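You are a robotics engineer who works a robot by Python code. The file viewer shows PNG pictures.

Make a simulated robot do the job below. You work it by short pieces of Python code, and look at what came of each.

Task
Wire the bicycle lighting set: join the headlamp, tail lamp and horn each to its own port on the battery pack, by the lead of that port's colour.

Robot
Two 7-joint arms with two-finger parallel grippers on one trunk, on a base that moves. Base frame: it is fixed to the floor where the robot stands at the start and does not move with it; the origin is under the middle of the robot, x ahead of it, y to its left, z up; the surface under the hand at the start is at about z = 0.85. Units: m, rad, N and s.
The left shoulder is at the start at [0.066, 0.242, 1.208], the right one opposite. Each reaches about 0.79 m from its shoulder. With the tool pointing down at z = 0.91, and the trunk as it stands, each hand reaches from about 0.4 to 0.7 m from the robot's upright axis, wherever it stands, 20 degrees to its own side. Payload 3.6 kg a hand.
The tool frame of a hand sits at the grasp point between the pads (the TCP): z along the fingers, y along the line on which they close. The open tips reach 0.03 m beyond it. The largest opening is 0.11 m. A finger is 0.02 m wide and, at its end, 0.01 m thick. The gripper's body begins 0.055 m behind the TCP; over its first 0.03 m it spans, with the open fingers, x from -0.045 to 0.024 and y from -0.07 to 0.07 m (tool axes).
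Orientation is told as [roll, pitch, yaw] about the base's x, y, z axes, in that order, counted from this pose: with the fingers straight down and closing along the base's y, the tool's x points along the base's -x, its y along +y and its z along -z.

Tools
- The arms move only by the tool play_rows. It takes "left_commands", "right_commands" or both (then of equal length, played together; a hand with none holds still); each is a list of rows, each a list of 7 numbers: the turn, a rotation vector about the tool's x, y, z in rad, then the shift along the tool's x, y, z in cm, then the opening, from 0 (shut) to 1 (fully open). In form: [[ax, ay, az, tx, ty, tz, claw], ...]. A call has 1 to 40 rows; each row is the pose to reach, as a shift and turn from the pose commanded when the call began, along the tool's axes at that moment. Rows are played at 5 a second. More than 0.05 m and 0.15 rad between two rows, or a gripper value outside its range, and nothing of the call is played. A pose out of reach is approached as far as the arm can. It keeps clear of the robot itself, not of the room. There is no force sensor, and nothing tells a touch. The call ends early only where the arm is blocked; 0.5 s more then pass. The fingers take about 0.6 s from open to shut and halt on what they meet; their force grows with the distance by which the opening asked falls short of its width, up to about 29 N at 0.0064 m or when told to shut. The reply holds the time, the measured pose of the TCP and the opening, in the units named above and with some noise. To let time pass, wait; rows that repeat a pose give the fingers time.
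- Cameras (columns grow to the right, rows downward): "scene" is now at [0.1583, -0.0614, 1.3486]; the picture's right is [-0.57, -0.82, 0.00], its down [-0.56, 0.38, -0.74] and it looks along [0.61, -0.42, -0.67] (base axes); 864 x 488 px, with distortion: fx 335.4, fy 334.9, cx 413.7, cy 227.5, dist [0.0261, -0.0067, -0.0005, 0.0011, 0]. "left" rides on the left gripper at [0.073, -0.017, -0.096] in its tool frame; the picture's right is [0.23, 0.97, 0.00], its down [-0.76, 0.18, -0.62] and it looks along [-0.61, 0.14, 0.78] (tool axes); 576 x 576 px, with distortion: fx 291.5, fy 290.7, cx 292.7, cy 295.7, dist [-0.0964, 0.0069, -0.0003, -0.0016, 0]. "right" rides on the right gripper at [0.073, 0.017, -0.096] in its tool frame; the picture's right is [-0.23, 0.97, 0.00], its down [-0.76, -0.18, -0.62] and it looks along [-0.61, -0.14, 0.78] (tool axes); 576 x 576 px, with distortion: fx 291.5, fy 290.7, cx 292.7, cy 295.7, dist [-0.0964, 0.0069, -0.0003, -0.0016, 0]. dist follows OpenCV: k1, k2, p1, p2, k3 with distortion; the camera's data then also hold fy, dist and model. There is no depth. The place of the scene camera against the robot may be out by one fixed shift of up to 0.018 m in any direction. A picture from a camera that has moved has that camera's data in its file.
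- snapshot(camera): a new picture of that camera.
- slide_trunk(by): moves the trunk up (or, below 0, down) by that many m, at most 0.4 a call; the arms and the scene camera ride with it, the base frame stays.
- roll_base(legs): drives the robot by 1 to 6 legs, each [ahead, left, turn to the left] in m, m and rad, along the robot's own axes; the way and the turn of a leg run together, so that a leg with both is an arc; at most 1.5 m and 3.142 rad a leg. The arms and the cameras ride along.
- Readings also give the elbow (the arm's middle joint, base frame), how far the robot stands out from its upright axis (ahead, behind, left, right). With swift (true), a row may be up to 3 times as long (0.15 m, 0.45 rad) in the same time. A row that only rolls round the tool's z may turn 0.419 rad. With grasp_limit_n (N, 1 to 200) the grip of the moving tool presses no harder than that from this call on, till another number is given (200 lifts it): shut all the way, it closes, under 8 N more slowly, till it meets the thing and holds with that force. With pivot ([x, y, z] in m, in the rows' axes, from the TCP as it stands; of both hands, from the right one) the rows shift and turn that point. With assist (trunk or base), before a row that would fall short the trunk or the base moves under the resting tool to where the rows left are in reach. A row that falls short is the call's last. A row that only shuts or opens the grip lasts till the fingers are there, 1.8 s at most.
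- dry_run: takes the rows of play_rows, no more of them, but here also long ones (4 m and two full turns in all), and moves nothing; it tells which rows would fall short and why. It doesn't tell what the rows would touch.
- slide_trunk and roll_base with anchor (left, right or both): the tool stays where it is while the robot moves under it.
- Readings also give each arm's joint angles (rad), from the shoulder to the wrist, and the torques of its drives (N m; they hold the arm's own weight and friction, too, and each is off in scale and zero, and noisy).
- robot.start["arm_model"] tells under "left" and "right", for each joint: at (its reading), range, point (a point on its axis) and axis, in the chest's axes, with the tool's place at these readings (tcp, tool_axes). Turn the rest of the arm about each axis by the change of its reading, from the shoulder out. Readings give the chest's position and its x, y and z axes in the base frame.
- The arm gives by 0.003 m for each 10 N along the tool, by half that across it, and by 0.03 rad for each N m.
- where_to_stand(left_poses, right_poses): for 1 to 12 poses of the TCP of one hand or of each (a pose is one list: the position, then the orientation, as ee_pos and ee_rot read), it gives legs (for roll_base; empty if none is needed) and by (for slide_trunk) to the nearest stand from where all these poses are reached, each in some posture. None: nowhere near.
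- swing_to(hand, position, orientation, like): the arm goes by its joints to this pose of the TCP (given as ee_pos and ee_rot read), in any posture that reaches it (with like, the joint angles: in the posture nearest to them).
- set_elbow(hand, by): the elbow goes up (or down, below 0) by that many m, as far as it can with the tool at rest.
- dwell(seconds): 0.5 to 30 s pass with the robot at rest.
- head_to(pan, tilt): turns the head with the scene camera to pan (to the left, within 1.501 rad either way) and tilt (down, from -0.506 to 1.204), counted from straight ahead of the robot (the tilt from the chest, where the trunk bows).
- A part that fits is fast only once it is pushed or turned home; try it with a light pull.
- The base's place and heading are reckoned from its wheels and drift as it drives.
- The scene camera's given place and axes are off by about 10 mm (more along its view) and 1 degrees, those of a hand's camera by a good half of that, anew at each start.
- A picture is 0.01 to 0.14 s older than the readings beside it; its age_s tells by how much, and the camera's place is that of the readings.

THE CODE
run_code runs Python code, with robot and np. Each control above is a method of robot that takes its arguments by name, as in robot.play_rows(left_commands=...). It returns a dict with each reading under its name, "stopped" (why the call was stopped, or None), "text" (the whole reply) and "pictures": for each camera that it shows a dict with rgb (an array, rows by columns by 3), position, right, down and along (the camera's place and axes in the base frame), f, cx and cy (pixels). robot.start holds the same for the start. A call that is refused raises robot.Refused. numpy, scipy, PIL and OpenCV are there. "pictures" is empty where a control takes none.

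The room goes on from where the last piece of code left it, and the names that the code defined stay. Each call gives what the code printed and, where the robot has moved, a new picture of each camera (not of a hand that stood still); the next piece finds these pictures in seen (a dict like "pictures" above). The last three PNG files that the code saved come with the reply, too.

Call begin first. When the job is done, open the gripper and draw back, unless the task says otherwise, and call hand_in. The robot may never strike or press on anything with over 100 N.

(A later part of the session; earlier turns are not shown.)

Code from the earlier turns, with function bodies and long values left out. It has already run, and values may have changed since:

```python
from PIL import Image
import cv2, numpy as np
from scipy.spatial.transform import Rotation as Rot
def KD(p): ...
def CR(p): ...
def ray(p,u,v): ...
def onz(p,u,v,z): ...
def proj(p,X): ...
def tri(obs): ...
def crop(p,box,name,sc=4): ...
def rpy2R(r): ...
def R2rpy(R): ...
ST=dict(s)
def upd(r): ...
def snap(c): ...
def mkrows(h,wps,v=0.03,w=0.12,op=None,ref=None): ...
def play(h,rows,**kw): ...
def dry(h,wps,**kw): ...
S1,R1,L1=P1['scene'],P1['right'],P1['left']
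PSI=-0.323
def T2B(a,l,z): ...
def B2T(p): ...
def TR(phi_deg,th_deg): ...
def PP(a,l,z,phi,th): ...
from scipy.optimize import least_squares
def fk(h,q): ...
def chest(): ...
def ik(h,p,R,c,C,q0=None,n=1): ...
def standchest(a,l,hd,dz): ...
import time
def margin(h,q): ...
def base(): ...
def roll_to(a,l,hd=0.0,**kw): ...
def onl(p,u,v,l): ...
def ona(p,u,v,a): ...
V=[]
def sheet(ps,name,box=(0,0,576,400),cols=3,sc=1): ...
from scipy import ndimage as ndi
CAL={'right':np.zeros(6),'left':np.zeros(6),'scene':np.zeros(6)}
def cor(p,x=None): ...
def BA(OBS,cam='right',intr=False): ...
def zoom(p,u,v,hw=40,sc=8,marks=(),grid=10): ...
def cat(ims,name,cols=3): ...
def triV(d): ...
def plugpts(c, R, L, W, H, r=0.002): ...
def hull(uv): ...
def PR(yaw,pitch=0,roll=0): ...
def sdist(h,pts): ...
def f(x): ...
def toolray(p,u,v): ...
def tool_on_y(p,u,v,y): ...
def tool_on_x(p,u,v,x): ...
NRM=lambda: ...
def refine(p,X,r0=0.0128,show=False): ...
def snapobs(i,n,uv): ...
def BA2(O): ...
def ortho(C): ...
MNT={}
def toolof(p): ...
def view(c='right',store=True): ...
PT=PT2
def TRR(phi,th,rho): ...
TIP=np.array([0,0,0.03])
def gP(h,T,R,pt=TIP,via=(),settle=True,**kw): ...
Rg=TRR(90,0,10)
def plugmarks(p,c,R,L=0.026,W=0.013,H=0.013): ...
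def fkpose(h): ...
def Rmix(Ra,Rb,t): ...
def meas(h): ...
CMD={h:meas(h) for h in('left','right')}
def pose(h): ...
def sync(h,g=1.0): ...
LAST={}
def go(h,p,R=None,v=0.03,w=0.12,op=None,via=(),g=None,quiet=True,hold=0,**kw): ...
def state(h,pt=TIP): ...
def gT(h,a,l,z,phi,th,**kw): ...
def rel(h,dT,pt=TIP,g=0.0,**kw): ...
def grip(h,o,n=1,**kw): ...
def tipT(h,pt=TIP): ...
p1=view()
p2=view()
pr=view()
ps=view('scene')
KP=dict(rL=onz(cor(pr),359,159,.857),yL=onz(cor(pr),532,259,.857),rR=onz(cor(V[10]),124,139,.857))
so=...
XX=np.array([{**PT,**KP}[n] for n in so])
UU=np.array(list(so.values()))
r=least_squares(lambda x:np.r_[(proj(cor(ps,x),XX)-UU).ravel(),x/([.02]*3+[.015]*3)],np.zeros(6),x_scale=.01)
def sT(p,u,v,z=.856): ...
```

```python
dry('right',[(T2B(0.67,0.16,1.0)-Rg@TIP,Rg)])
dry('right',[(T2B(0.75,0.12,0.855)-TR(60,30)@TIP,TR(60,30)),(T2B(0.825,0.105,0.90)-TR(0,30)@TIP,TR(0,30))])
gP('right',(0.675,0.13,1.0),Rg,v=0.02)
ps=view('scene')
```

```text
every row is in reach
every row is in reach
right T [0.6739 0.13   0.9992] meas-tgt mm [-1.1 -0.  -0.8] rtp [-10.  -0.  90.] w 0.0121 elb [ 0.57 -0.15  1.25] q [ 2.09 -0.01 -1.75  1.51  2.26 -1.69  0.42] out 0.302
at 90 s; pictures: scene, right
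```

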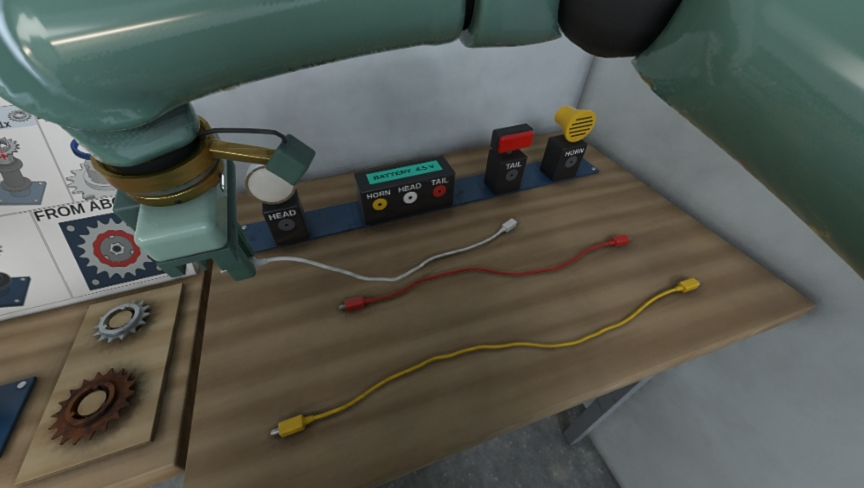

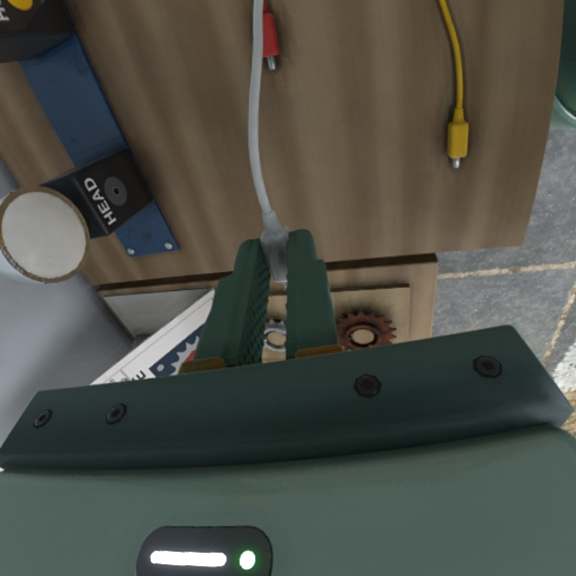

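```python
print('wR',sT(ps,509,226))
Rd=TRR(72,0,0)
dry('right',[(T2B(0.755,0.15,0.855)-Rd@TIP,Rd),(T2B(0.755,0.15,0.855)-TR(72,30)@TIP,TR(72,30))])
gP('right',(0.755,0.15,0.875),Rd,via=[((0.745,0.145,0.95),TRR(80,0,3))],v=0.02)
gP('right',(0.755,0.15,0.856),Rd,v=0.006)
grip('right',0.3)
p=view()
rel('right',(0,0,0.05),v=0.02)
p2=view();ps=view('scene')
```

```text
wR [ 0.7593 -0.2618  0.856 ]
every row is in reach
right T [0.7554 0.1502 0.8752] meas-tgt mm [0.4 0.2 0.2] rtp [-0.3 -0.2 72.2] w 0.012 elb [ 0.57 -0.07  1.14] q [ 1.73 -0.28 -1.8   0.72  2.24 -1.69  0.23] out 0.308
right T [0.7551 0.1509 0.8558] meas-tgt mm [ 0.1  0.9 -0.2] rtp [-0.2  0.2 72.1] w 0.012 elb [ 0.57 -0.07  1.13] q [ 1.69 -0.29 -1.8   0.7   2.2  -1.66  0.21] out 0.308
width 0.0334
right T [0.7545 0.1495 0.9056] meas-tgt mm [-0.5 -0.5 -0.4] rtp [-0.2  0.2 72.2] w 0.0334 elb [ 0.57 -0.07  1.16] q [ 1.79 -0.26 -1.79  0.76  2.29 -1.73  0.26] out 0.307
at 95 s; pictures: scene, right
```

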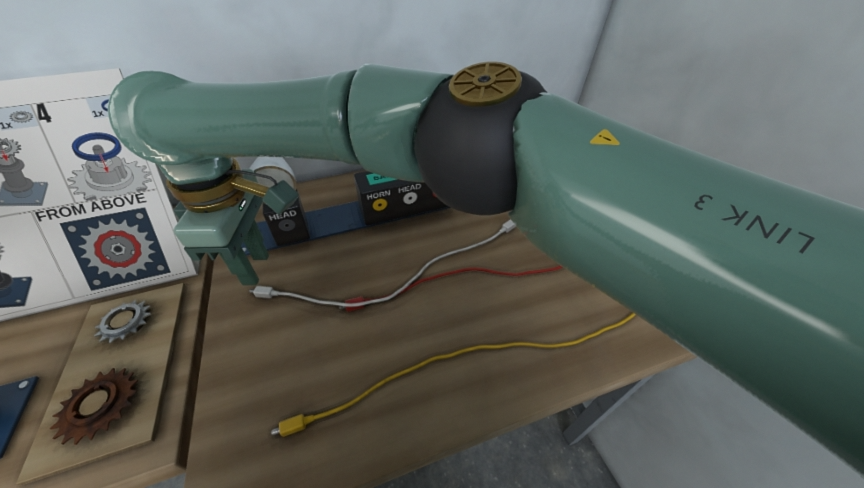

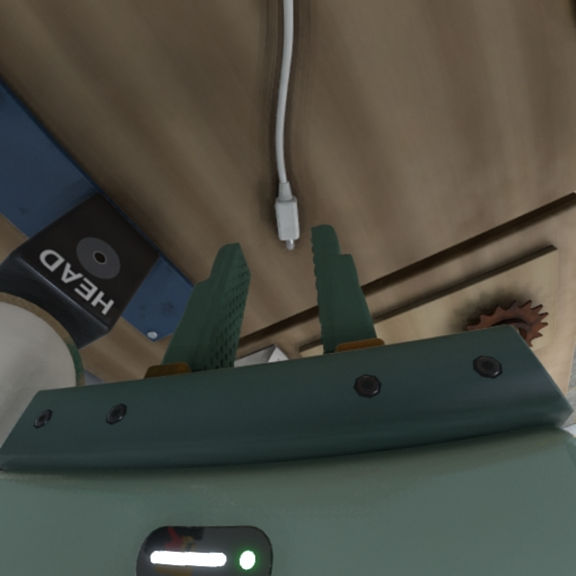

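```python
PD=dict(L=0.025,W=0.013,H=0.013,r=0.002)
def plugness(p,col):
    g=ndi.gaussian_filter(p['rgb'].astype(float),(0.5,0.5,0));R,G,B=g[...,0],g[...,1],g[...,2];S=R+G+B+15
    if col=='white': m=np.clip((0.115-(R-B)/S)/0.05,0,1)*np.clip((S-170)/60,0,1)*np.clip((0.035-(G-R)/S)/0.02,0,1)
    if col=='red': m=np.clip(((R-G)/S-0.12)/0.25,0,1)
    if col=='yellow': m=np.clip(((G-B)/S-0.14)/0.14,0,1)
    fing=((G-R)/S>0.035)&(col!='x')
    return m,ndi.binary_dilation(fing,iterations=1)
def conepts(c,R,x0,x1,r0,r1):
    t=np.linspace(0,2*np.pi,12,endpoint=False)
    return c+np.r_[np.c_[np.full(12,x0),r0*np.cos(t),r0*np.sin(t)],np.c_[np.full(12,x1),r1*np.cos(t),r1*np.sin(t)]]@R.T
def rbox(c,R,L,W,H,r):
    d=np.array([[1,0,0],[0,1,0],[0,0,1],[.707,.707,0],[.707,0,.707],[0,.707,.707],[.577,.577,.577]])
    P=[(np.array([L/2-r,W/2-r,H/2-r])+r*d)*np.array([sx,sy,sz]) for sx in(-1,1) for sy in(-1,1) for sz in(-1,1)]
    return c+np.vstack(P)@R.T
def parts(q,c,R,D):
    L=D['L'];return [hull(proj(q,X)) for X in(rbox(c,R,L,D['W'],D['H'],D['r']),conepts(c,R,-L/2,-L/2-.011,.0045,.003),conepts(c,R,L/2,L/2+.009,.0027,.0027))]
def sdf(h,U):
    a=h[:-1];e=h[1:]-a;n=np.c_[e[:,1],-e[:,0]];n/=np.linalg.norm(n,axis=1)[:,None]+1e-12
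    n*=np.sign(((a-a.mean(0))*n).sum(1))[:,None]
    return (U@n.T-(a*n).sum(1)).max(1)
def fitplug(ps,col,T0,yaw0,free=('a','l','yaw'),pitch0=0.,roll0=0.,D=None,show='a.png',hw=45):
    D=dict(PD if D is None else D);par=dict(a=T0[0],l=T0[1],z=T0[2],yaw=np.radians(yaw0),pitch=np.radians(pitch0),roll=np.radians(roll0),**D)
    sc=np.array([0.02 if k in('yaw','pitch','roll') else 0.001 for k in free]);M=[plugness(p,col) for p in ps];Q=[cor(p) for p in ps]
    def mk(x):
        d=dict(par);d.update({k:par[k]+x[i]*sc[i] for i,k in enumerate(free)});return d,T2B(d['a'],d['l'],d['z']),PR(PSI+d['yaw'],d['pitch'],d['roll'])
    for wid,soft in((14,3.),(7,1.5),(4,0.9),(4,0.9)):
        d,c,R=mk(np.zeros(len(free)));S=[]
        for q,(m,fg) in zip(Q,M):
            H=parts(q,c,R,d);lo=np.maximum(H[0].min(0)-wid-1,0).astype(int);hi=np.minimum(H[0].max(0)+wid+2,np.array(m.shape[::-1])-1).astype(int)
            uu,vv=np.meshgrid(np.arange(lo[0],hi[0]),np.arange(lo[1],hi[1]));U=np.c_[uu.ravel(),vv.ravel()];s0=sdf(H[0],U)
            k=(np.abs(s0)<wid)&~fg[U[:,1],U[:,0]]&(sdf(H[2],U)>2);U=U[k];S.append((q,U.astype(float),ndi.gaussian_filter(m,max(soft-0.9,0.01))[U[:,1],U[:,0]]))
        def f(x):
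            d,c,R=mk(x);o=[]
            for q,U,m in S:
                H=parts(q,c,R,d);s0=np.minimum(sdf(H[0],U),sdf(H[1],U));o.append(1/(1+np.exp(np.clip(s0/soft*1.7,-30,30)))-m)
            return np.concatenate(o)
        n=len(free);r=least_squares(f,np.zeros(n),jac=lambda x:np.stack([(f(x+.1*np.eye(n)[k])-f(x-.1*np.eye(n)[k]))/.2 for k in range(n)],1),max_nfev=12)
        par=mk(r.x)[0]
    d,c,R=mk(np.zeros(len(free)))
    print(col,'T',np.round([d['a'],d['l'],d['z']],4),'yaw,pitch,roll',np.degrees([d['yaw'],d['pitch'],d['roll']]).round(1),{k:round(d[k],4) for k in free if k in D},'rms %.3f'%np.sqrt(np.mean(r.fun**2)))
    if show: cat([zoom(p,*proj(q,c),hw,6,parts(q,c,R,d)) for p,q in zip(ps,Q)],show)
    return np.array([d['a'],d['l'],d['z']]),np.degrees(d['yaw']),c,R
t0=time.time()
for i in (1,2,3,4,5,16,17): fitplug([V[i]],'white',(0.8135,-0.0715,.8565),90,free=('a','l','yaw','L','W'),show=None)
fitplug([V[i] for i in(1,2,3,4,5,16)],'white',(0.8135,-0.0715,.8565),90,free=('a','l','z','yaw','L','W','H'),show='b.png')
o=fitplug([p2],'white',B2T(onz(cor(p2),287,219,.8565)),80)
print(time.time()-t0)
```

```text
white T [ 0.8139 -0.0719  0.8565] yaw,pitch,roll [90.6  0.   0. ] {'L': np.float64(0.0262), 'W': np.float64(0.0129)} rms 0.122
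white T [ 0.8133 -0.0714  0.8565] yaw,pitch,roll [89.9  0.   0. ] {'L': np.float64(0.0247), 'W': np.float64(0.0132)} rms 0.128
white T [ 0.8135 -0.0717  0.8565] yaw,pitch,roll [89.8  0.   0. ] {'L': np.float64(0.0254), 'W': np.float64(0.0134)} rms 0.119
white T [ 0.813  -0.073   0.8565] yaw,pitch,roll [89.7  0.   0. ] {'L': np.float64(0.0257), 'W': np.float64(0.0131)} rms 0.123
white T [ 0.8124 -0.0708  0.8565] yaw,pitch,roll [90.  0.  0.] {'L': np.float64(0.0259), 'W': np.float64(0.0124)} rms 0.118
white T [ 0.8129 -0.0707  0.8565] yaw,pitch,roll [89.5  0.   0. ] {'L': np.float64(0.0254), 'W': np.float64(0.013)} rms 0.121
white T [ 0.8137 -0.0722  0.8565] yaw,pitch,roll [89.8  0.   0. ] {'L': np.float64(0.0257), 'W': np.float64(0.0132)} rms 0.123
white T [ 0.8129 -0.0716  0.8568] yaw,pitch,roll [90.  0.  0.] {'L': np.float64(0.0257), 'W': np.float64(0.0131), 'H': np.float64(0.0127)} rms 0.183
white T [0.7532 0.1539 0.8565] yaw,pitch,roll [64.6  0.   0. ] {} rms 0.166
10.08436393737793
at 95 s; pictures: b.png, a.png
```

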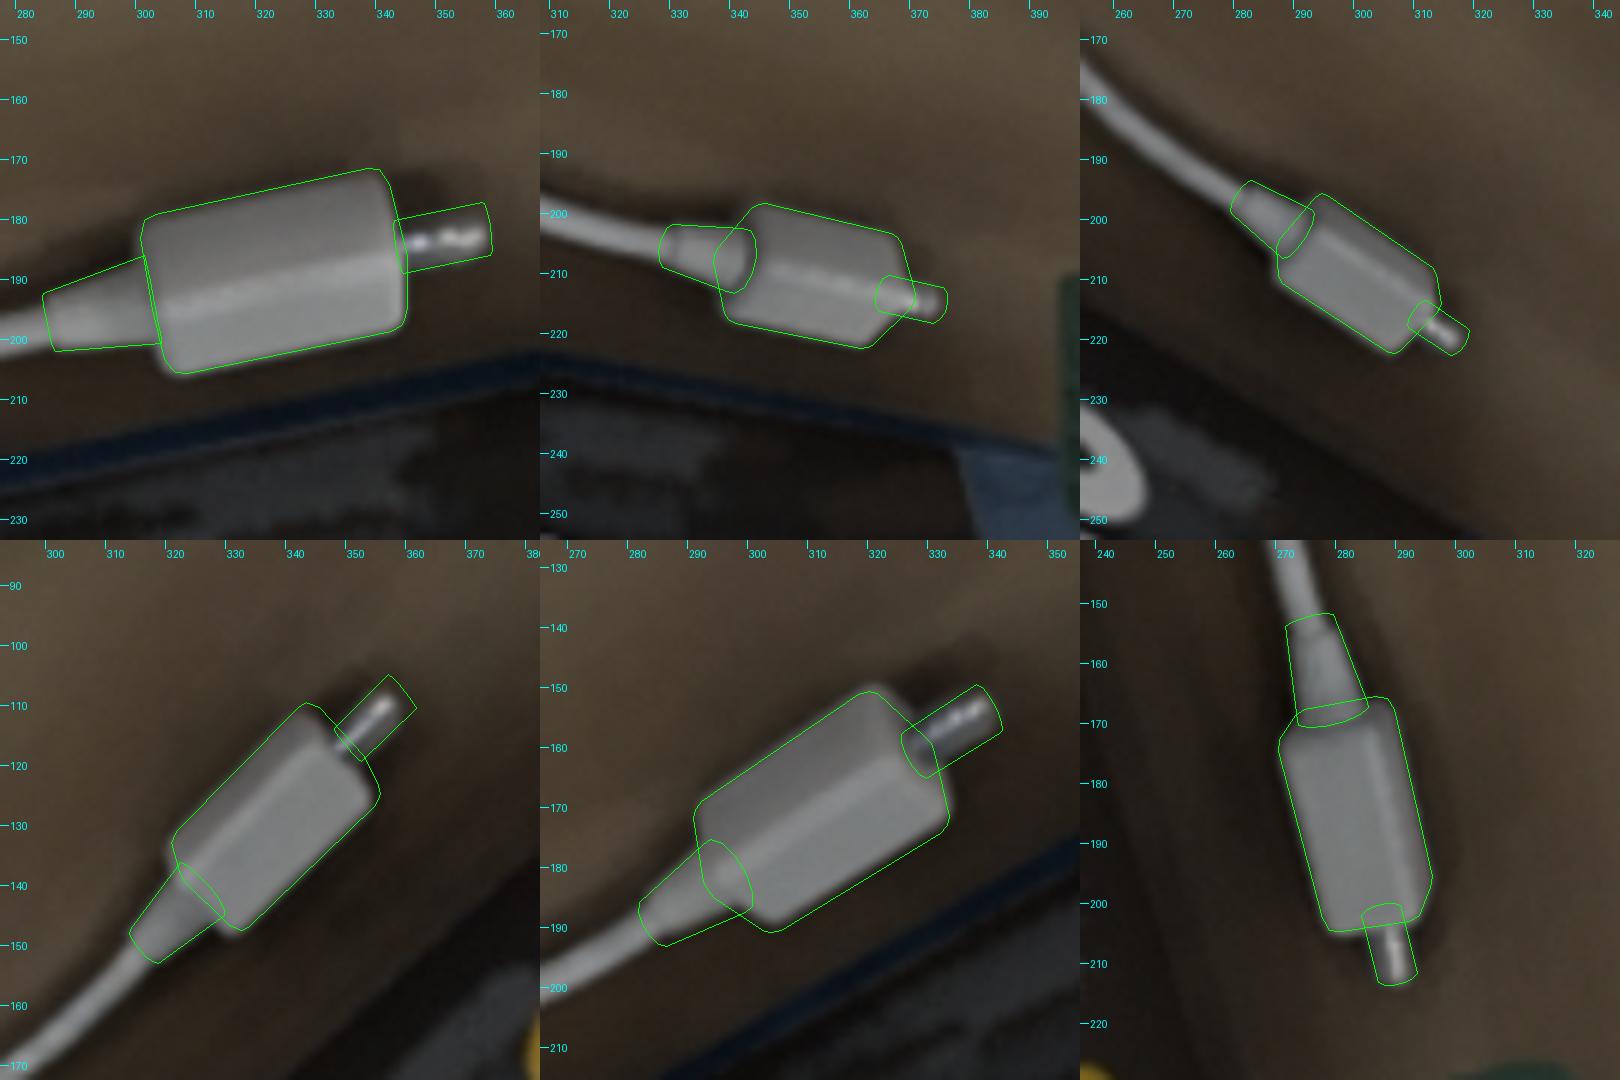

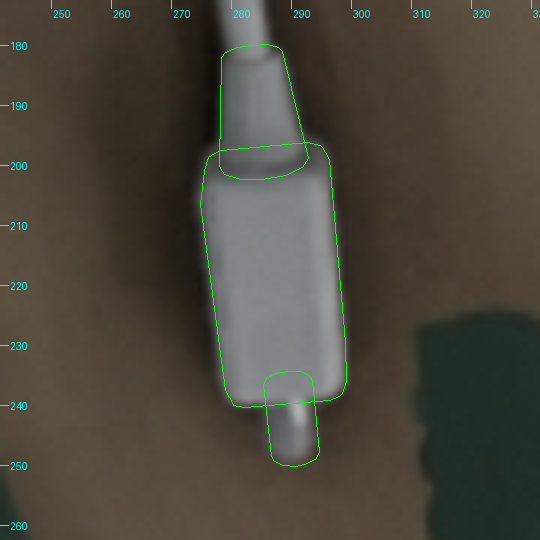

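```python
PD['L']=0.026
print('lamp',triV({11:(302,351),15:(210,360),14:(540,232)}), triV({11:(302,317),15:(207,309),12:(356,356)}))
pl1=dict(seen['left']) if 'left' in seen else None
pl=view('left');Image.fromarray(pl['rgb']).save('a.png')
ps=view('scene')
def triP(obs): 
    X,e=tri([(cor(p),*uv) for p,uv in obs]);return B2T(X),e
print('poster corner',triP([(pl,(343,262)),(V[11],(449,227)),(ps,(194,275))]))
print('sprocket',triP([(pl,(320,165)),(ps,(92,404))]))
print('poster top',ona(cor(ps),120,68,.89))
pL0=dict(L1);pL0['cam']='left'
print('hub plate',[B2T(onz(cor(pl),*uv,.835)) for uv in[(384,97),(471,47),(420,160)]],'hub top',[B2T(onz(cor(pl),484,200,z)) for z in(.9,.95,1.0)])
```

```text
lamp (array([0.8529, 0.1039, 0.9759]), [0.0017, 0.0007, 0.0023]) (array([0.8554, 0.1021, 0.9414]), [0.0029, 0.0063, 0.0055])
poster corner (array([0.8286, 0.2555, 0.8527]), [0.0023, 0.0014, 0.001])
sprocket (array([0.6495, 0.3319, 0.8658]), [0.0014, 0.0014])
poster top [0.89   0.2156 1.1368]
hub plate [array([0.6349, 0.4234, 0.835 ]), array([0.6371, 0.5148, 0.835 ]), array([0.729 , 0.4279, 0.835 ])] hub top [array([0.7716, 0.4764, 0.9   ]), array([0.7192, 0.4712, 0.95  ]), array([0.6668, 0.4661, 1.    ])]
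at 95 s; pictures: a.png
```

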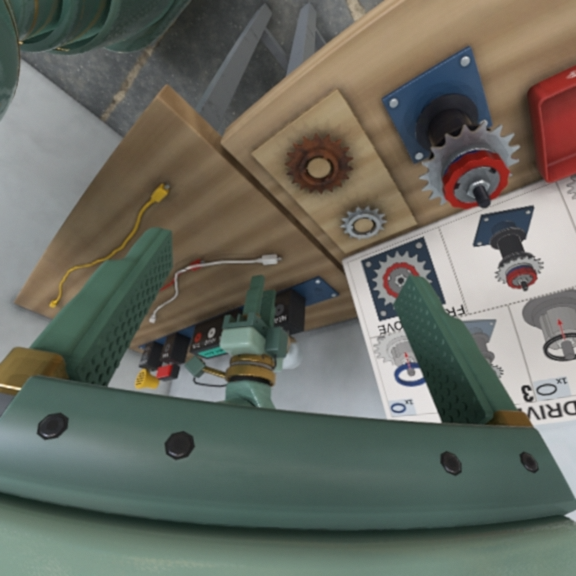

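```python
TH=28
def axisT(yaw): return np.array([np.cos(np.radians(yaw)),np.sin(np.radians(yaw)),0])
def hover(h,T,yaw,col,dz=0.028,op=0.3,back=0.0,**kw):
    gP(h,np.array(T)+[0,0,dz]-back*axisT(yaw),TR(yaw,TH),op=op,hold=2,**kw)
    p=view(h);T2,y2,c,R=fitplug([p],col,T,yaw)
    # the plug as seen from the tool, put into the commanded frame
    cc=CMD[h][0]+CMD[h][1]@p['tR'].T@(c-p['tp'])
    print('  in cmd frame',B2T(cc),'dz of picture pose vs cmd',(p['tp']+p['tR']@TIP-CMD[h][0]-CMD[h][1]@TIP)[2].round(4))
    return T2,y2,B2T(cc)
Tp,yp,Tc=hover('right',o[0],o[1],'white',v=0.02)
```

```text
right T [0.7528 0.1544 0.8838] meas-tgt mm [-0.4  0.5 -0.7] rtp [ 0.  28.2 64.5] w 0.0334 elb [ 0.59 -0.2   1.14] q [ 1.73  0.14 -1.78  1.39  1.79 -1.02  0.42] out 0.322
white T [0.7543 0.1538 0.8565] yaw,pitch,roll [64.3  0.   0. ] {} rms 0.189
  in cmd frame [0.7546 0.153  0.8573] dz of picture pose vs cmd -0.0008
at 96 s; pictures: scene, right, a.png
```

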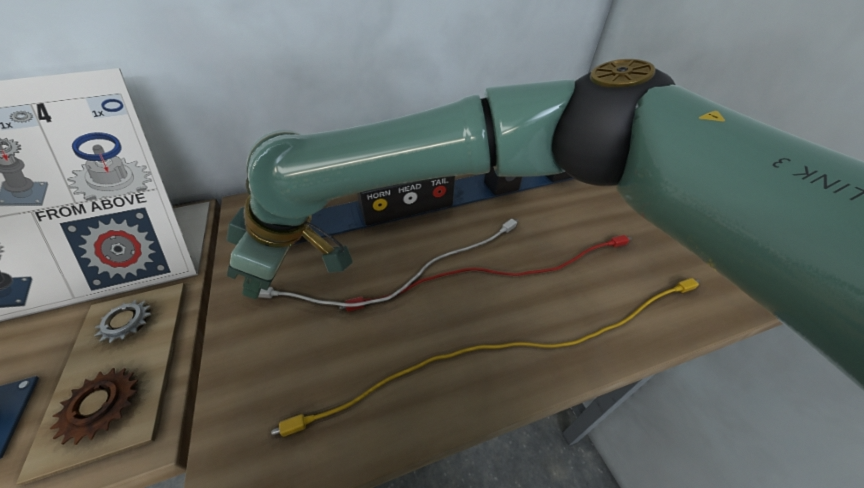

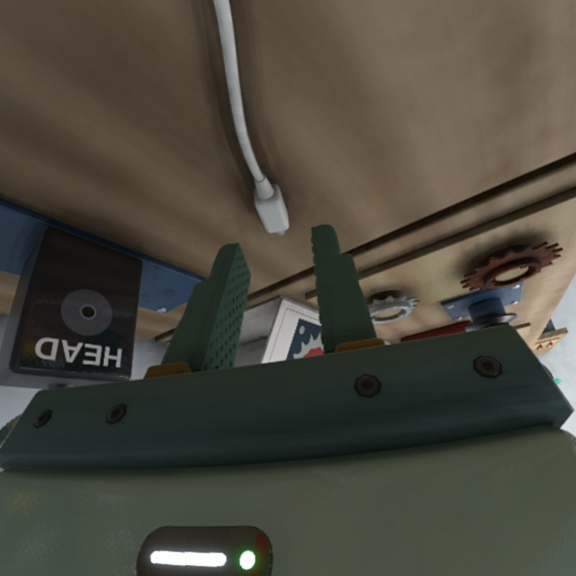

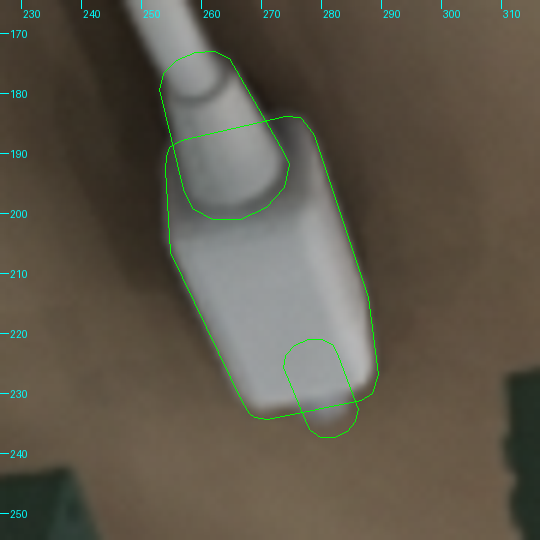

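```python
ph=V[-1]
gT('left',0.65,0.26,0.94,-45,32,op=0.55,via=[((0.62,0.29,1.04),TR(-45,28))])
pl=view('left')
o2=fitplug([p2,ph,pl],'white',Tp,yp,free=('a','l','z','yaw','pitch','roll'))
o3=fitplug([pl],'white',Tp,yp,free=('a','l','pitch'),show=None)
o3=fitplug([ph],'white',Tp,yp,free=('a','l','yaw','pitch','roll'),show=None)
```

```text
left T [0.6485 0.2598 0.9421] meas-tgt mm [-1.5 -0.2  2.1] rtp [  0.1  31.9 -45.3] w 0.0605 elb [0.43 0.58 1.14] q [ 1.73  1.17 -1.74  2.29  1.5  -1.08  0.74] out 0.322
white T [0.7538 0.1538 0.8566] yaw,pitch,roll [64.7 -0.2  2.9] {} rms 0.234
white T [0.7532 0.1553 0.8565] yaw,pitch,roll [64.3  1.1  0. ] {} rms 0.184
white T [0.7545 0.1539 0.8565] yaw,pitch,roll [64.7 -3.3  8.9] {} rms 0.134
at 98 s; pictures: scene, left, a.png
```

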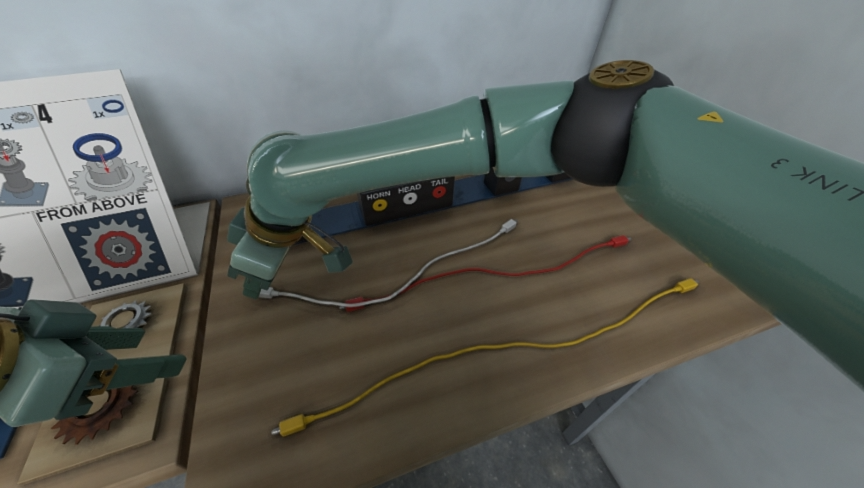

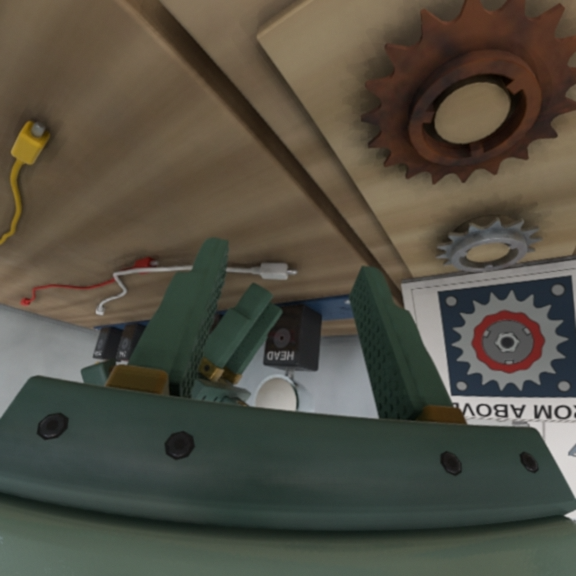

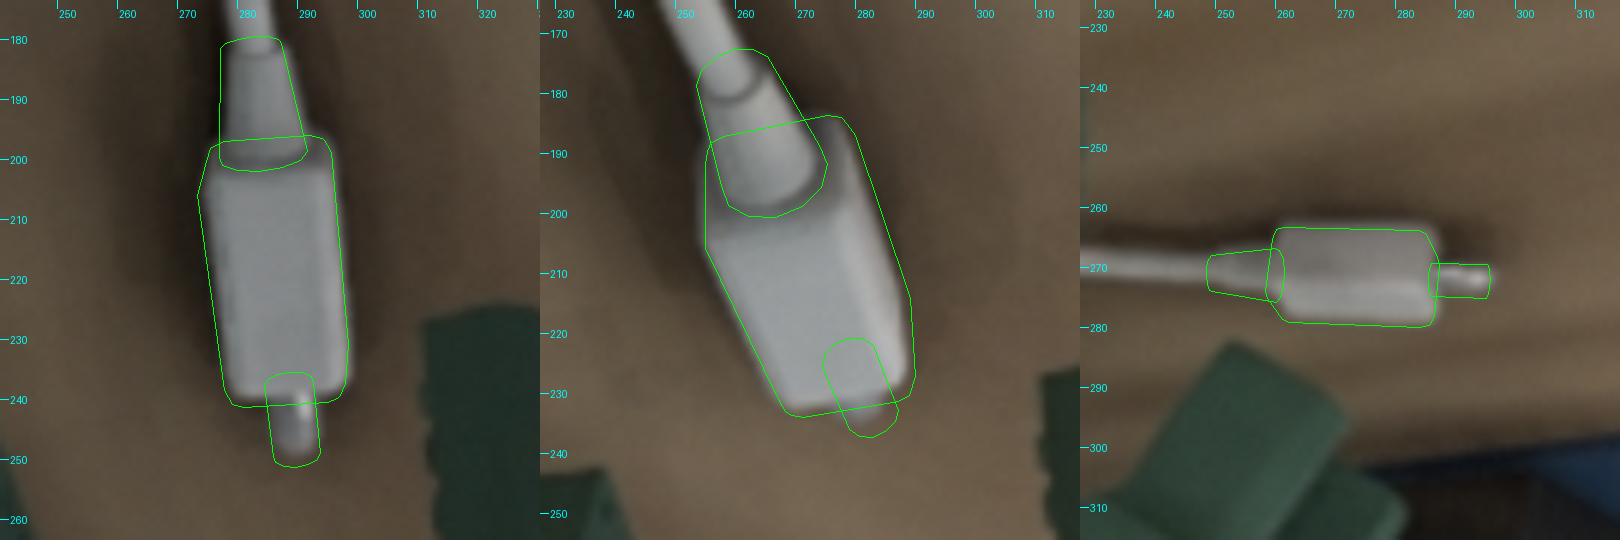

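```python
def descend(h,T,yaw,x0=0.001,z=0.8560):
    t=np.array(T)+x0*axisT(yaw);t[2]=z
    gP(h,t,TR(yaw,TH),via=[(t+[0,0,0.008],TR(yaw,TH))],v=0.007,g=0.0,hold=2)
descend('right',(0.7541,0.1536,.8565),64.5)
p=view();pl=view('left')
def fingermarks(p,tp,tR,w):
    q=cor(p);o=[]
    for sg in(-1,1):
        o.append(proj(q,tp+np.array([[.01,sg*w/2,0],[.01,sg*w/2,.03],[-.01,sg*w/2,.03],[-.01,sg*w/2,0]])@tR.T))
        o.append(proj(q,tp+np.array([[.01,sg*(w/2+.01),0],[.01,sg*(w/2+.01),.03],[-.01,sg*(w/2+.01),.03],[-.01,sg*(w/2+.01),0]])@tR.T))
    return o
cat([zoom(p,275,250,50,7),zoom(pl,272,275,50,7,fingermarks(pl,*LAST['right'],ST['right_width']))],'a.png')
```

```text
right T [0.7533 0.1564 0.8561] meas-tgt mm [-1.2  1.9  0.1] rtp [ 0.1 28.1 64.5] w 0.0334 elb [ 0.59 -0.19  1.12] q [ 1.67  0.12 -1.79  1.34  1.74 -0.98  0.39] out 0.318
at 100 s; pictures: scene, right, a.png
```

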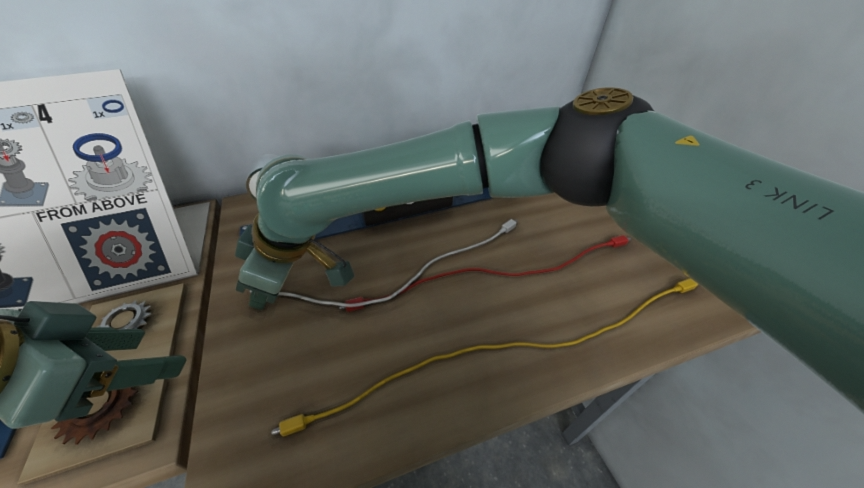

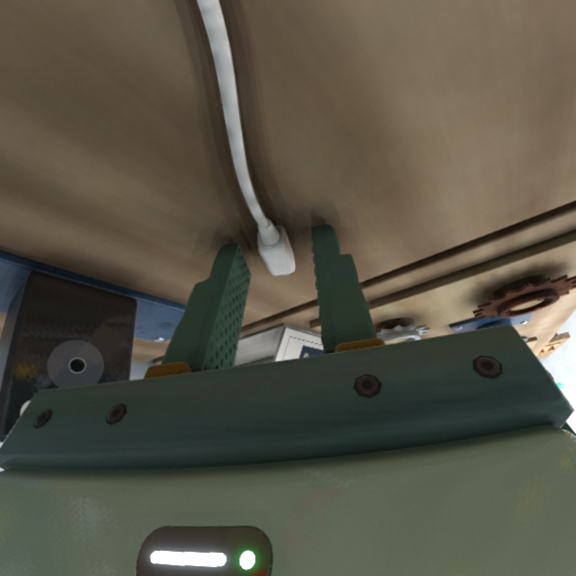

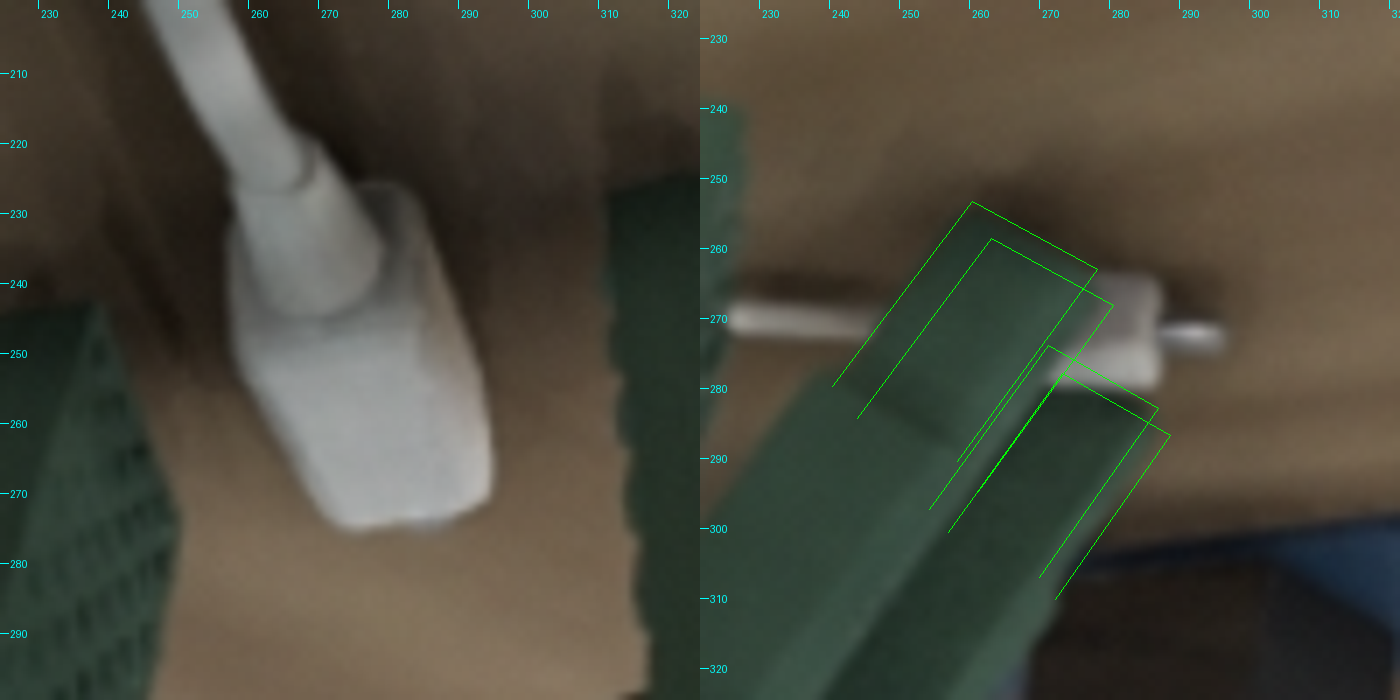

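```python
def inhand(h,col,extra=(),show='a.png',x0=None,free=('x','z','pitch'),side=None):
    # fit the plug in the tool frame: pretend the tool stands at a fixed pose
    p=view(h);Rn=TR(0,TH);tn=T2B(.7,0,.9)-Rn@TIP
    m,M=MNT[h];q=dict(p);q['position']=tn+Rn@m;q['right'],q['down'],q['along']=(Rn@M).T
    T0=np.array([.7-.001,0,.9005]) if x0 is None else x0
    return p,q,T0
p,q,T0=inhand('right','white');print('before closing');fitplug([q],'white',T0,0,free=('a','l','yaw'),show=None)
grip('right',0.0,grasp_limit_n=12); grip('right',0.0,grasp_limit_n=200)
p,q,T0=inhand('right','white')
fitplug([q],'white',T0,0,free=('a','l'),show='a.png')
fitplug([q],'white',T0,0,free=('a','l','z','yaw','pitch'),show=None)
pl=view('left');cat([zoom(pl,272,275,40,8)],'b.png')
```

```text
before closing
white T [ 0.7002 -0.0014  0.9005] yaw,pitch,roll [0. 0. 0.] {} rms 0.218
width 0.0124
width 0.012
white T [ 0.7014 -0.      0.9005] yaw,pitch,roll [0. 0. 0.] {} rms 0.304
white T [ 0.7322 -0.0088  0.8785] yaw,pitch,roll [ -1.1 -26.9   0. ] {} rms 0.239
at 102 s; pictures: scene, right, a.png, b.png
```

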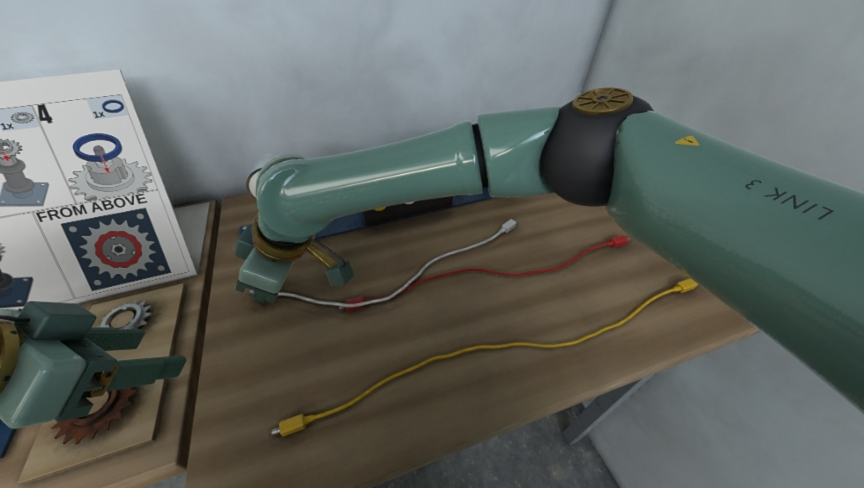

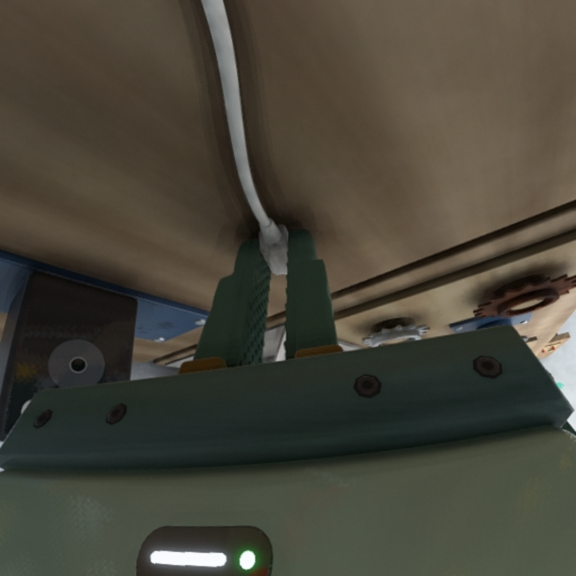

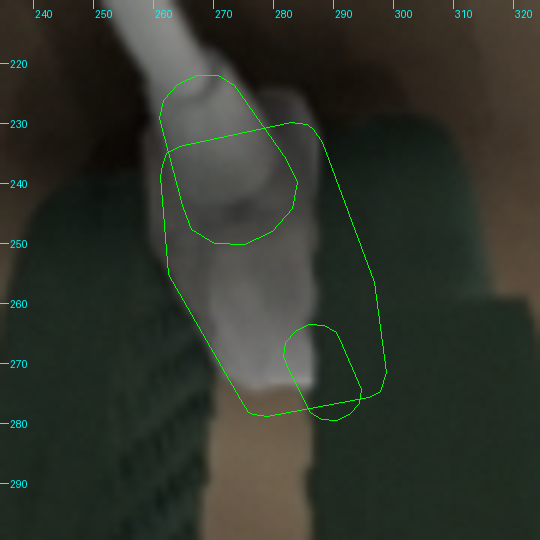

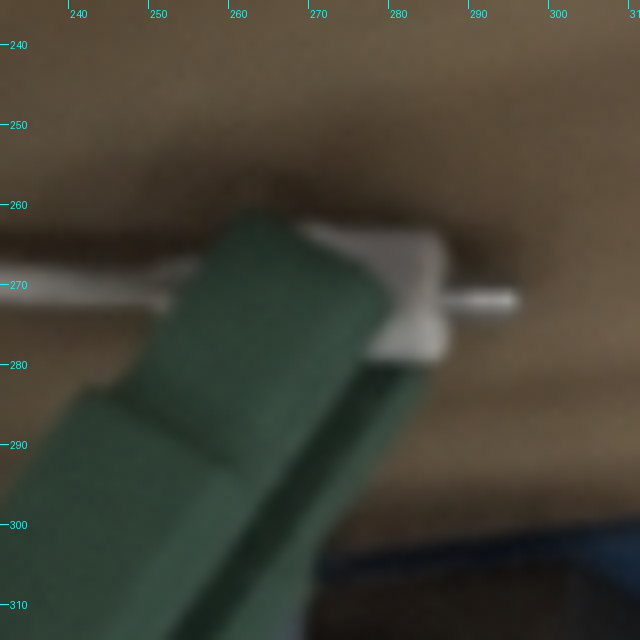

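```python
ps=view('scene')
print('poster edge',onl(cor(ps),120,68,.2555),onl(cor(ps),160,180,.2555),onl(cor(V[15]),333,413,.2555),onl(cor(V[15]),381,281,.2555))
def plugness(p,col):
    g=ndi.gaussian_filter(p['rgb'].astype(float),(0.5,0.5,0));R,G,B=g[...,0],g[...,1],g[...,2];S=R+G+B+15
    if col=='white': m=np.clip((0.115-(R-B)/S)/0.05,0,1)*np.clip((S-110)/40,0,1)*np.clip((0.035-(G-R)/S)/0.02,0,1)
    if col=='red': m=np.clip(((R-G)/S-0.12)/0.25,0,1)
    if col=='yellow': m=np.clip(((G-B)/S-0.14)/0.14,0,1)
    return m,ndi.binary_dilation((G-R)/S>0.035,iterations=1)
pg0=p
fitplug([q],'white',T0,0,free=('l','z'),show='a.png')
FY=-0.37
PORT={n:B2T(PT[n]) for n in PT}
def pinpt(dx=0.022,dy=-0.0007,dz=-0.001): return TIP+TR(0,TH).T@T2B(dx,dy,dz)
PIN=pinpt()
rel('right',(0,0,0.03),v=0.015)
gP('right',PORT['head']+[-0.03,0,0.012],TR(FY,TH),pt=PIN,via=[((0.775,0.13,0.925),TR(35,TH))],v=0.015,w=0.1)
gT('left',0.75,0.255,0.925,-72,35,op=0.5,v=0.015)
p=view();pl=view('left')
```

```text
poster edge [0.9919 0.2555 1.11  ] [0.9076 0.2555 0.9812] [0.8995 0.2555 0.9789] [0.8275 0.2555 0.8556]
white T [ 0.699  -0.0005  0.8995] yaw,pitch,roll [0. 0. 0.] {} rms 0.171
right T [0.7536 0.1565 0.885 ] meas-tgt mm [-0.9  2.  -1. ] rtp [ 0.2 28.  64.3] w 0.012 elb [ 0.59 -0.19  1.14] q [ 1.72  0.13 -1.77  1.38  1.79 -1.03  0.42] out 0.32
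right T [0.8129 0.105  0.9118] meas-tgt mm [ 0.2 -0.1  0.2] rtp [ 0.4 27.9 -0.7] w 0.012 elb [ 0.58 -0.14  1.21] q [ 1.99 -0.04 -2.04  1.38  1.74 -1.27  1.88] out 0.303
left T [0.7507 0.255  0.9239] meas-tgt mm [ 0.7 -0.  -1.1] rtp [ -0.5  35.1 -71.5] w 0.0552 elb [0.49 0.53 1.12] q [ 1.63  0.93 -1.63  1.68  2.12 -1.05 -0.35] out 0.303
at 108 s; pictures: scene, right, left, a.png
```

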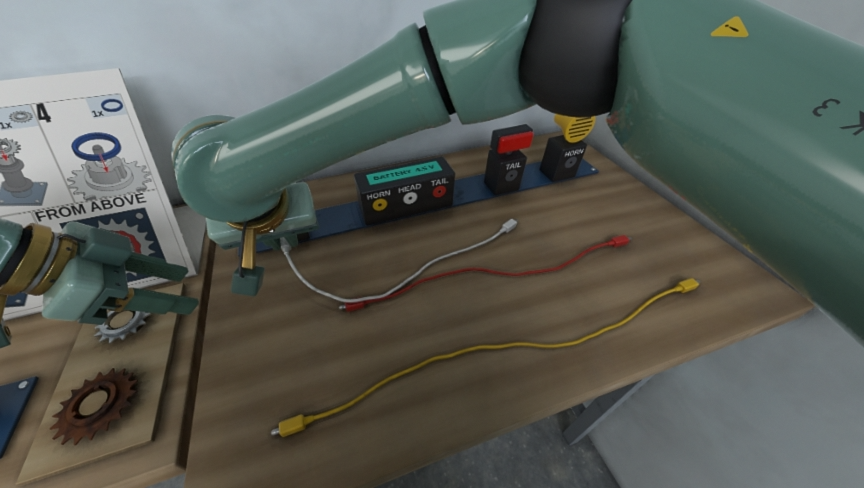

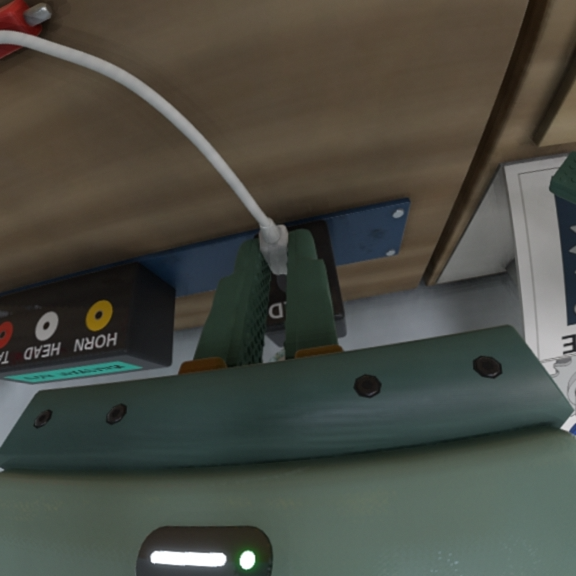

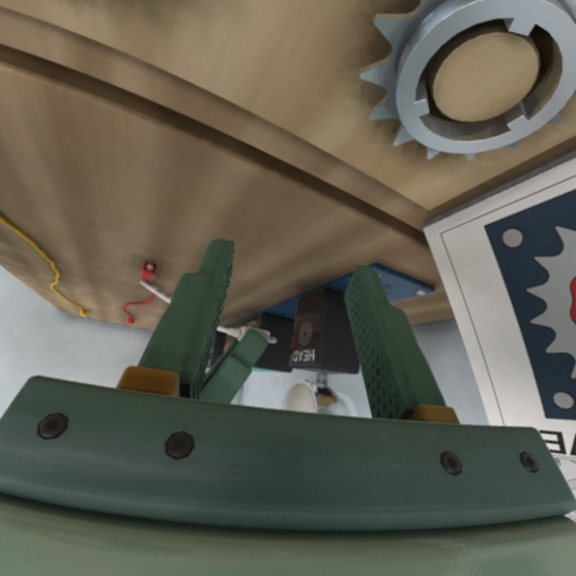

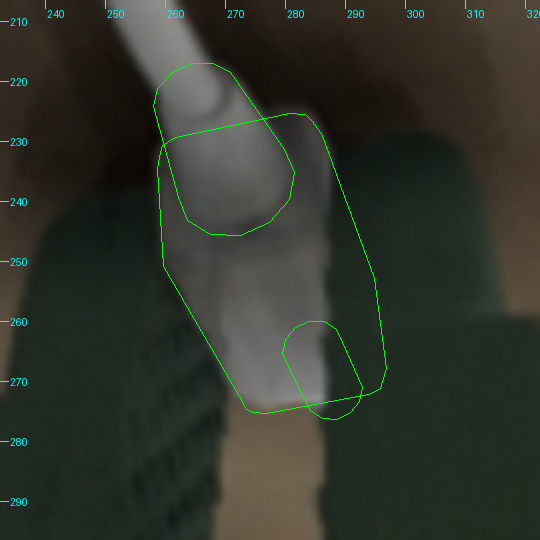

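```python
def portrel(h,name,show=None):
    p=view(h);c,uv,rad,inl=refine(p,T2B(*PORT[name]))
    ct=p['tR'].T@(c-p['tp']);cc=CMD[h][0]+CMD[h][1]@ct
    print('port seen',B2T(c),'rad %.4f inl %.2f'%(rad,inl),'in cmd frame',B2T(cc),'uv',uv.round(1))
    t=np.linspace(0,2*np.pi,40);ring=c+0.0128*(np.outer(np.cos(t),T2B(.0065,1,0))+np.outer(np.sin(t),[0,0,1]))
    return B2T(cc),zoom(p,*uv,40,6,[proj(cor(p),ring),uv])
gP('right',PORT['head']+[-0.02,0,0.05],TR(FY,TH),pt=PIN,v=0.012,g=0.0,hold=2)
c1,z1=portrel('right','head')
gP('right',PORT['head']+[-0.015,0,0.043],TR(FY,TH),pt=PIN,v=0.006,g=0.0,hold=2)
c2,z2=portrel('right','head')
cat([z1,z2],'a.png')
```

```text
right T [0.8213 0.106  0.9473] meas-tgt mm [-1.3  0.9 -2.4] rtp [-0.1 27.7 -0.3] w 0.012 elb [ 0.58 -0.14  1.23] q [ 2.03 -0.04 -1.99  1.33  1.83 -1.33  1.81] out 0.302
port seen [0.8426 0.1044 0.8971] rad 0.0125 inl 0.50 in cmd frame [0.844  0.104  0.9005] uv [286.  224.1]
right T [0.8269 0.1067 0.9421] meas-tgt mm [-0.7  1.5 -0.5] rtp [-0.2 27.8 -0.2] w 0.012 elb [ 0.58 -0.14  1.22] q [ 2.01 -0.05 -1.99  1.3   1.82 -1.32  1.79] out 0.302
port seen [0.8426 0.1054 0.9002] rad 0.0132 inl 0.56 in cmd frame [0.8433 0.1034 0.9007] uv [284.3 227.9]
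at 110 s; pictures: scene, right, a.png
```

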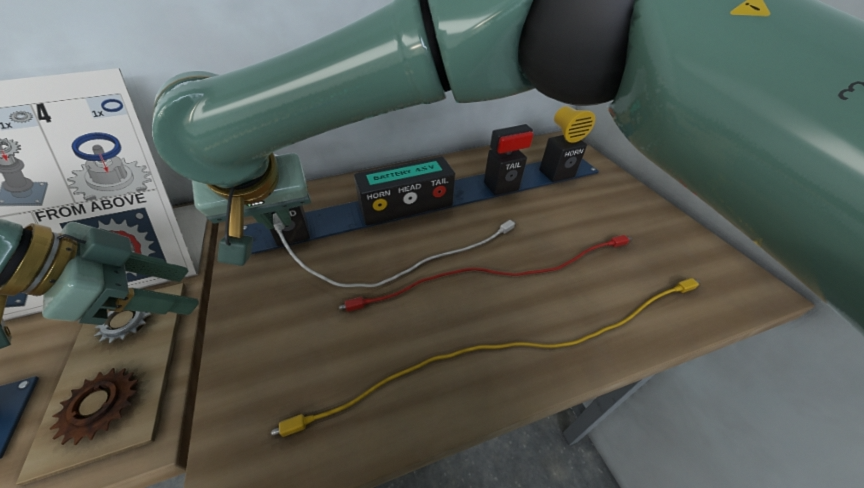

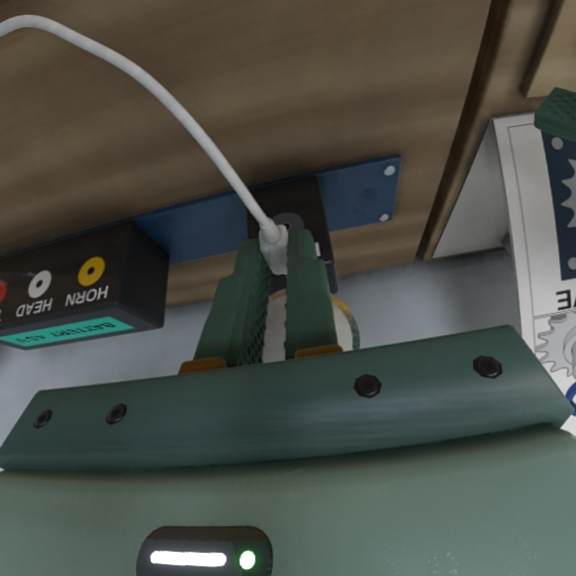

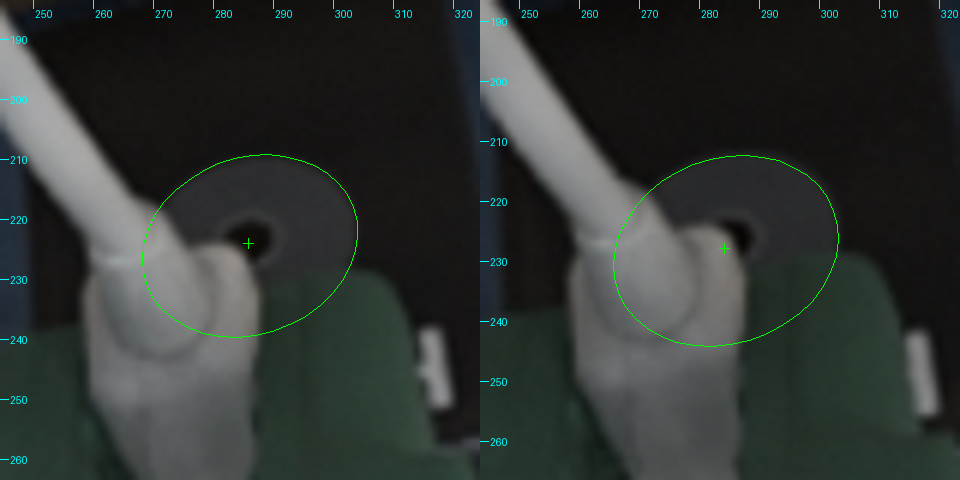

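```python
tg=np.array([0.8434,0.1037,0.9005])
gP('right',tg+[-0.006,0,0],TR(FY,TH),pt=PIN,via=[(tg+[-0.015,0,0],TR(FY,TH))],v=0.008,g=0.0,hold=2)
gT('left',0.78,0.235,0.915,-76,35,op=0.5,v=0.01)
def side(name,h='right',sc=12,hw=28,cam='left'):
    pl=view(cam);q=cor(pl);X=T2B(*PORT[name]);c,uv,rad,inl=refine(pl,X)
    t=np.linspace(0,2*np.pi,40);ring=c+0.0128*(np.outer(np.cos(t),T2B(.0065,1,0))+np.outer(np.sin(t),[0,0,1]))
    print('side: ring',B2T(c),'inl %.2f'%inl,'hole uv',uv.round(1),'map uv',proj(q,X).round(1),'px/mm %.2f'%(np.linalg.norm(proj(q,c+[0,0,.001])-uv)))
    ax=proj(q,np.array([c-T2B(.04,0,0),c]))
    return pl,c,cat2(zoom(pl,uv[0]-8,uv[1],hw,sc),zoom(pl,uv[0]-8,uv[1],hw,sc,[proj(q,ring),ax]))
def cat2(a,b):
    im=Image.new('RGB',(a.width+b.width,a.height));im.paste(a,(0,0));im.paste(b,(a.width,0));return im
pl,c,im=side('head');im.save('a.png')
p=view();cat([zoom(pg0,275,250,40,7),zoom(p,275,250,40,7)],'b.png')
```

```text
right T [0.8363 0.1053 0.9001] meas-tgt mm [-1.1  1.6 -0.4] rtp [-0.2 27.8 -0.3] w 0.012 elb [ 0.59 -0.14  1.19] q [ 1.92 -0.07 -2.02  1.23  1.74 -1.27  1.77] out 0.302
left T [0.781  0.2339 0.9144] meas-tgt mm [ 1.  -1.1 -0.6] rtp [ -0.1  35.  -75.7] w 0.0552 elb [0.52 0.5  1.11] q [ 1.6   0.8  -1.6   1.5   2.19 -1.11 -0.47] out 0.302
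side: ring [0.8426 0.1048 0.8993] inl 0.46 hole uv [297.4 336.3] map uv [297.5 336.7] px/mm 1.13
at 114 s; pictures: scene, right, left, a.png, b.png
```

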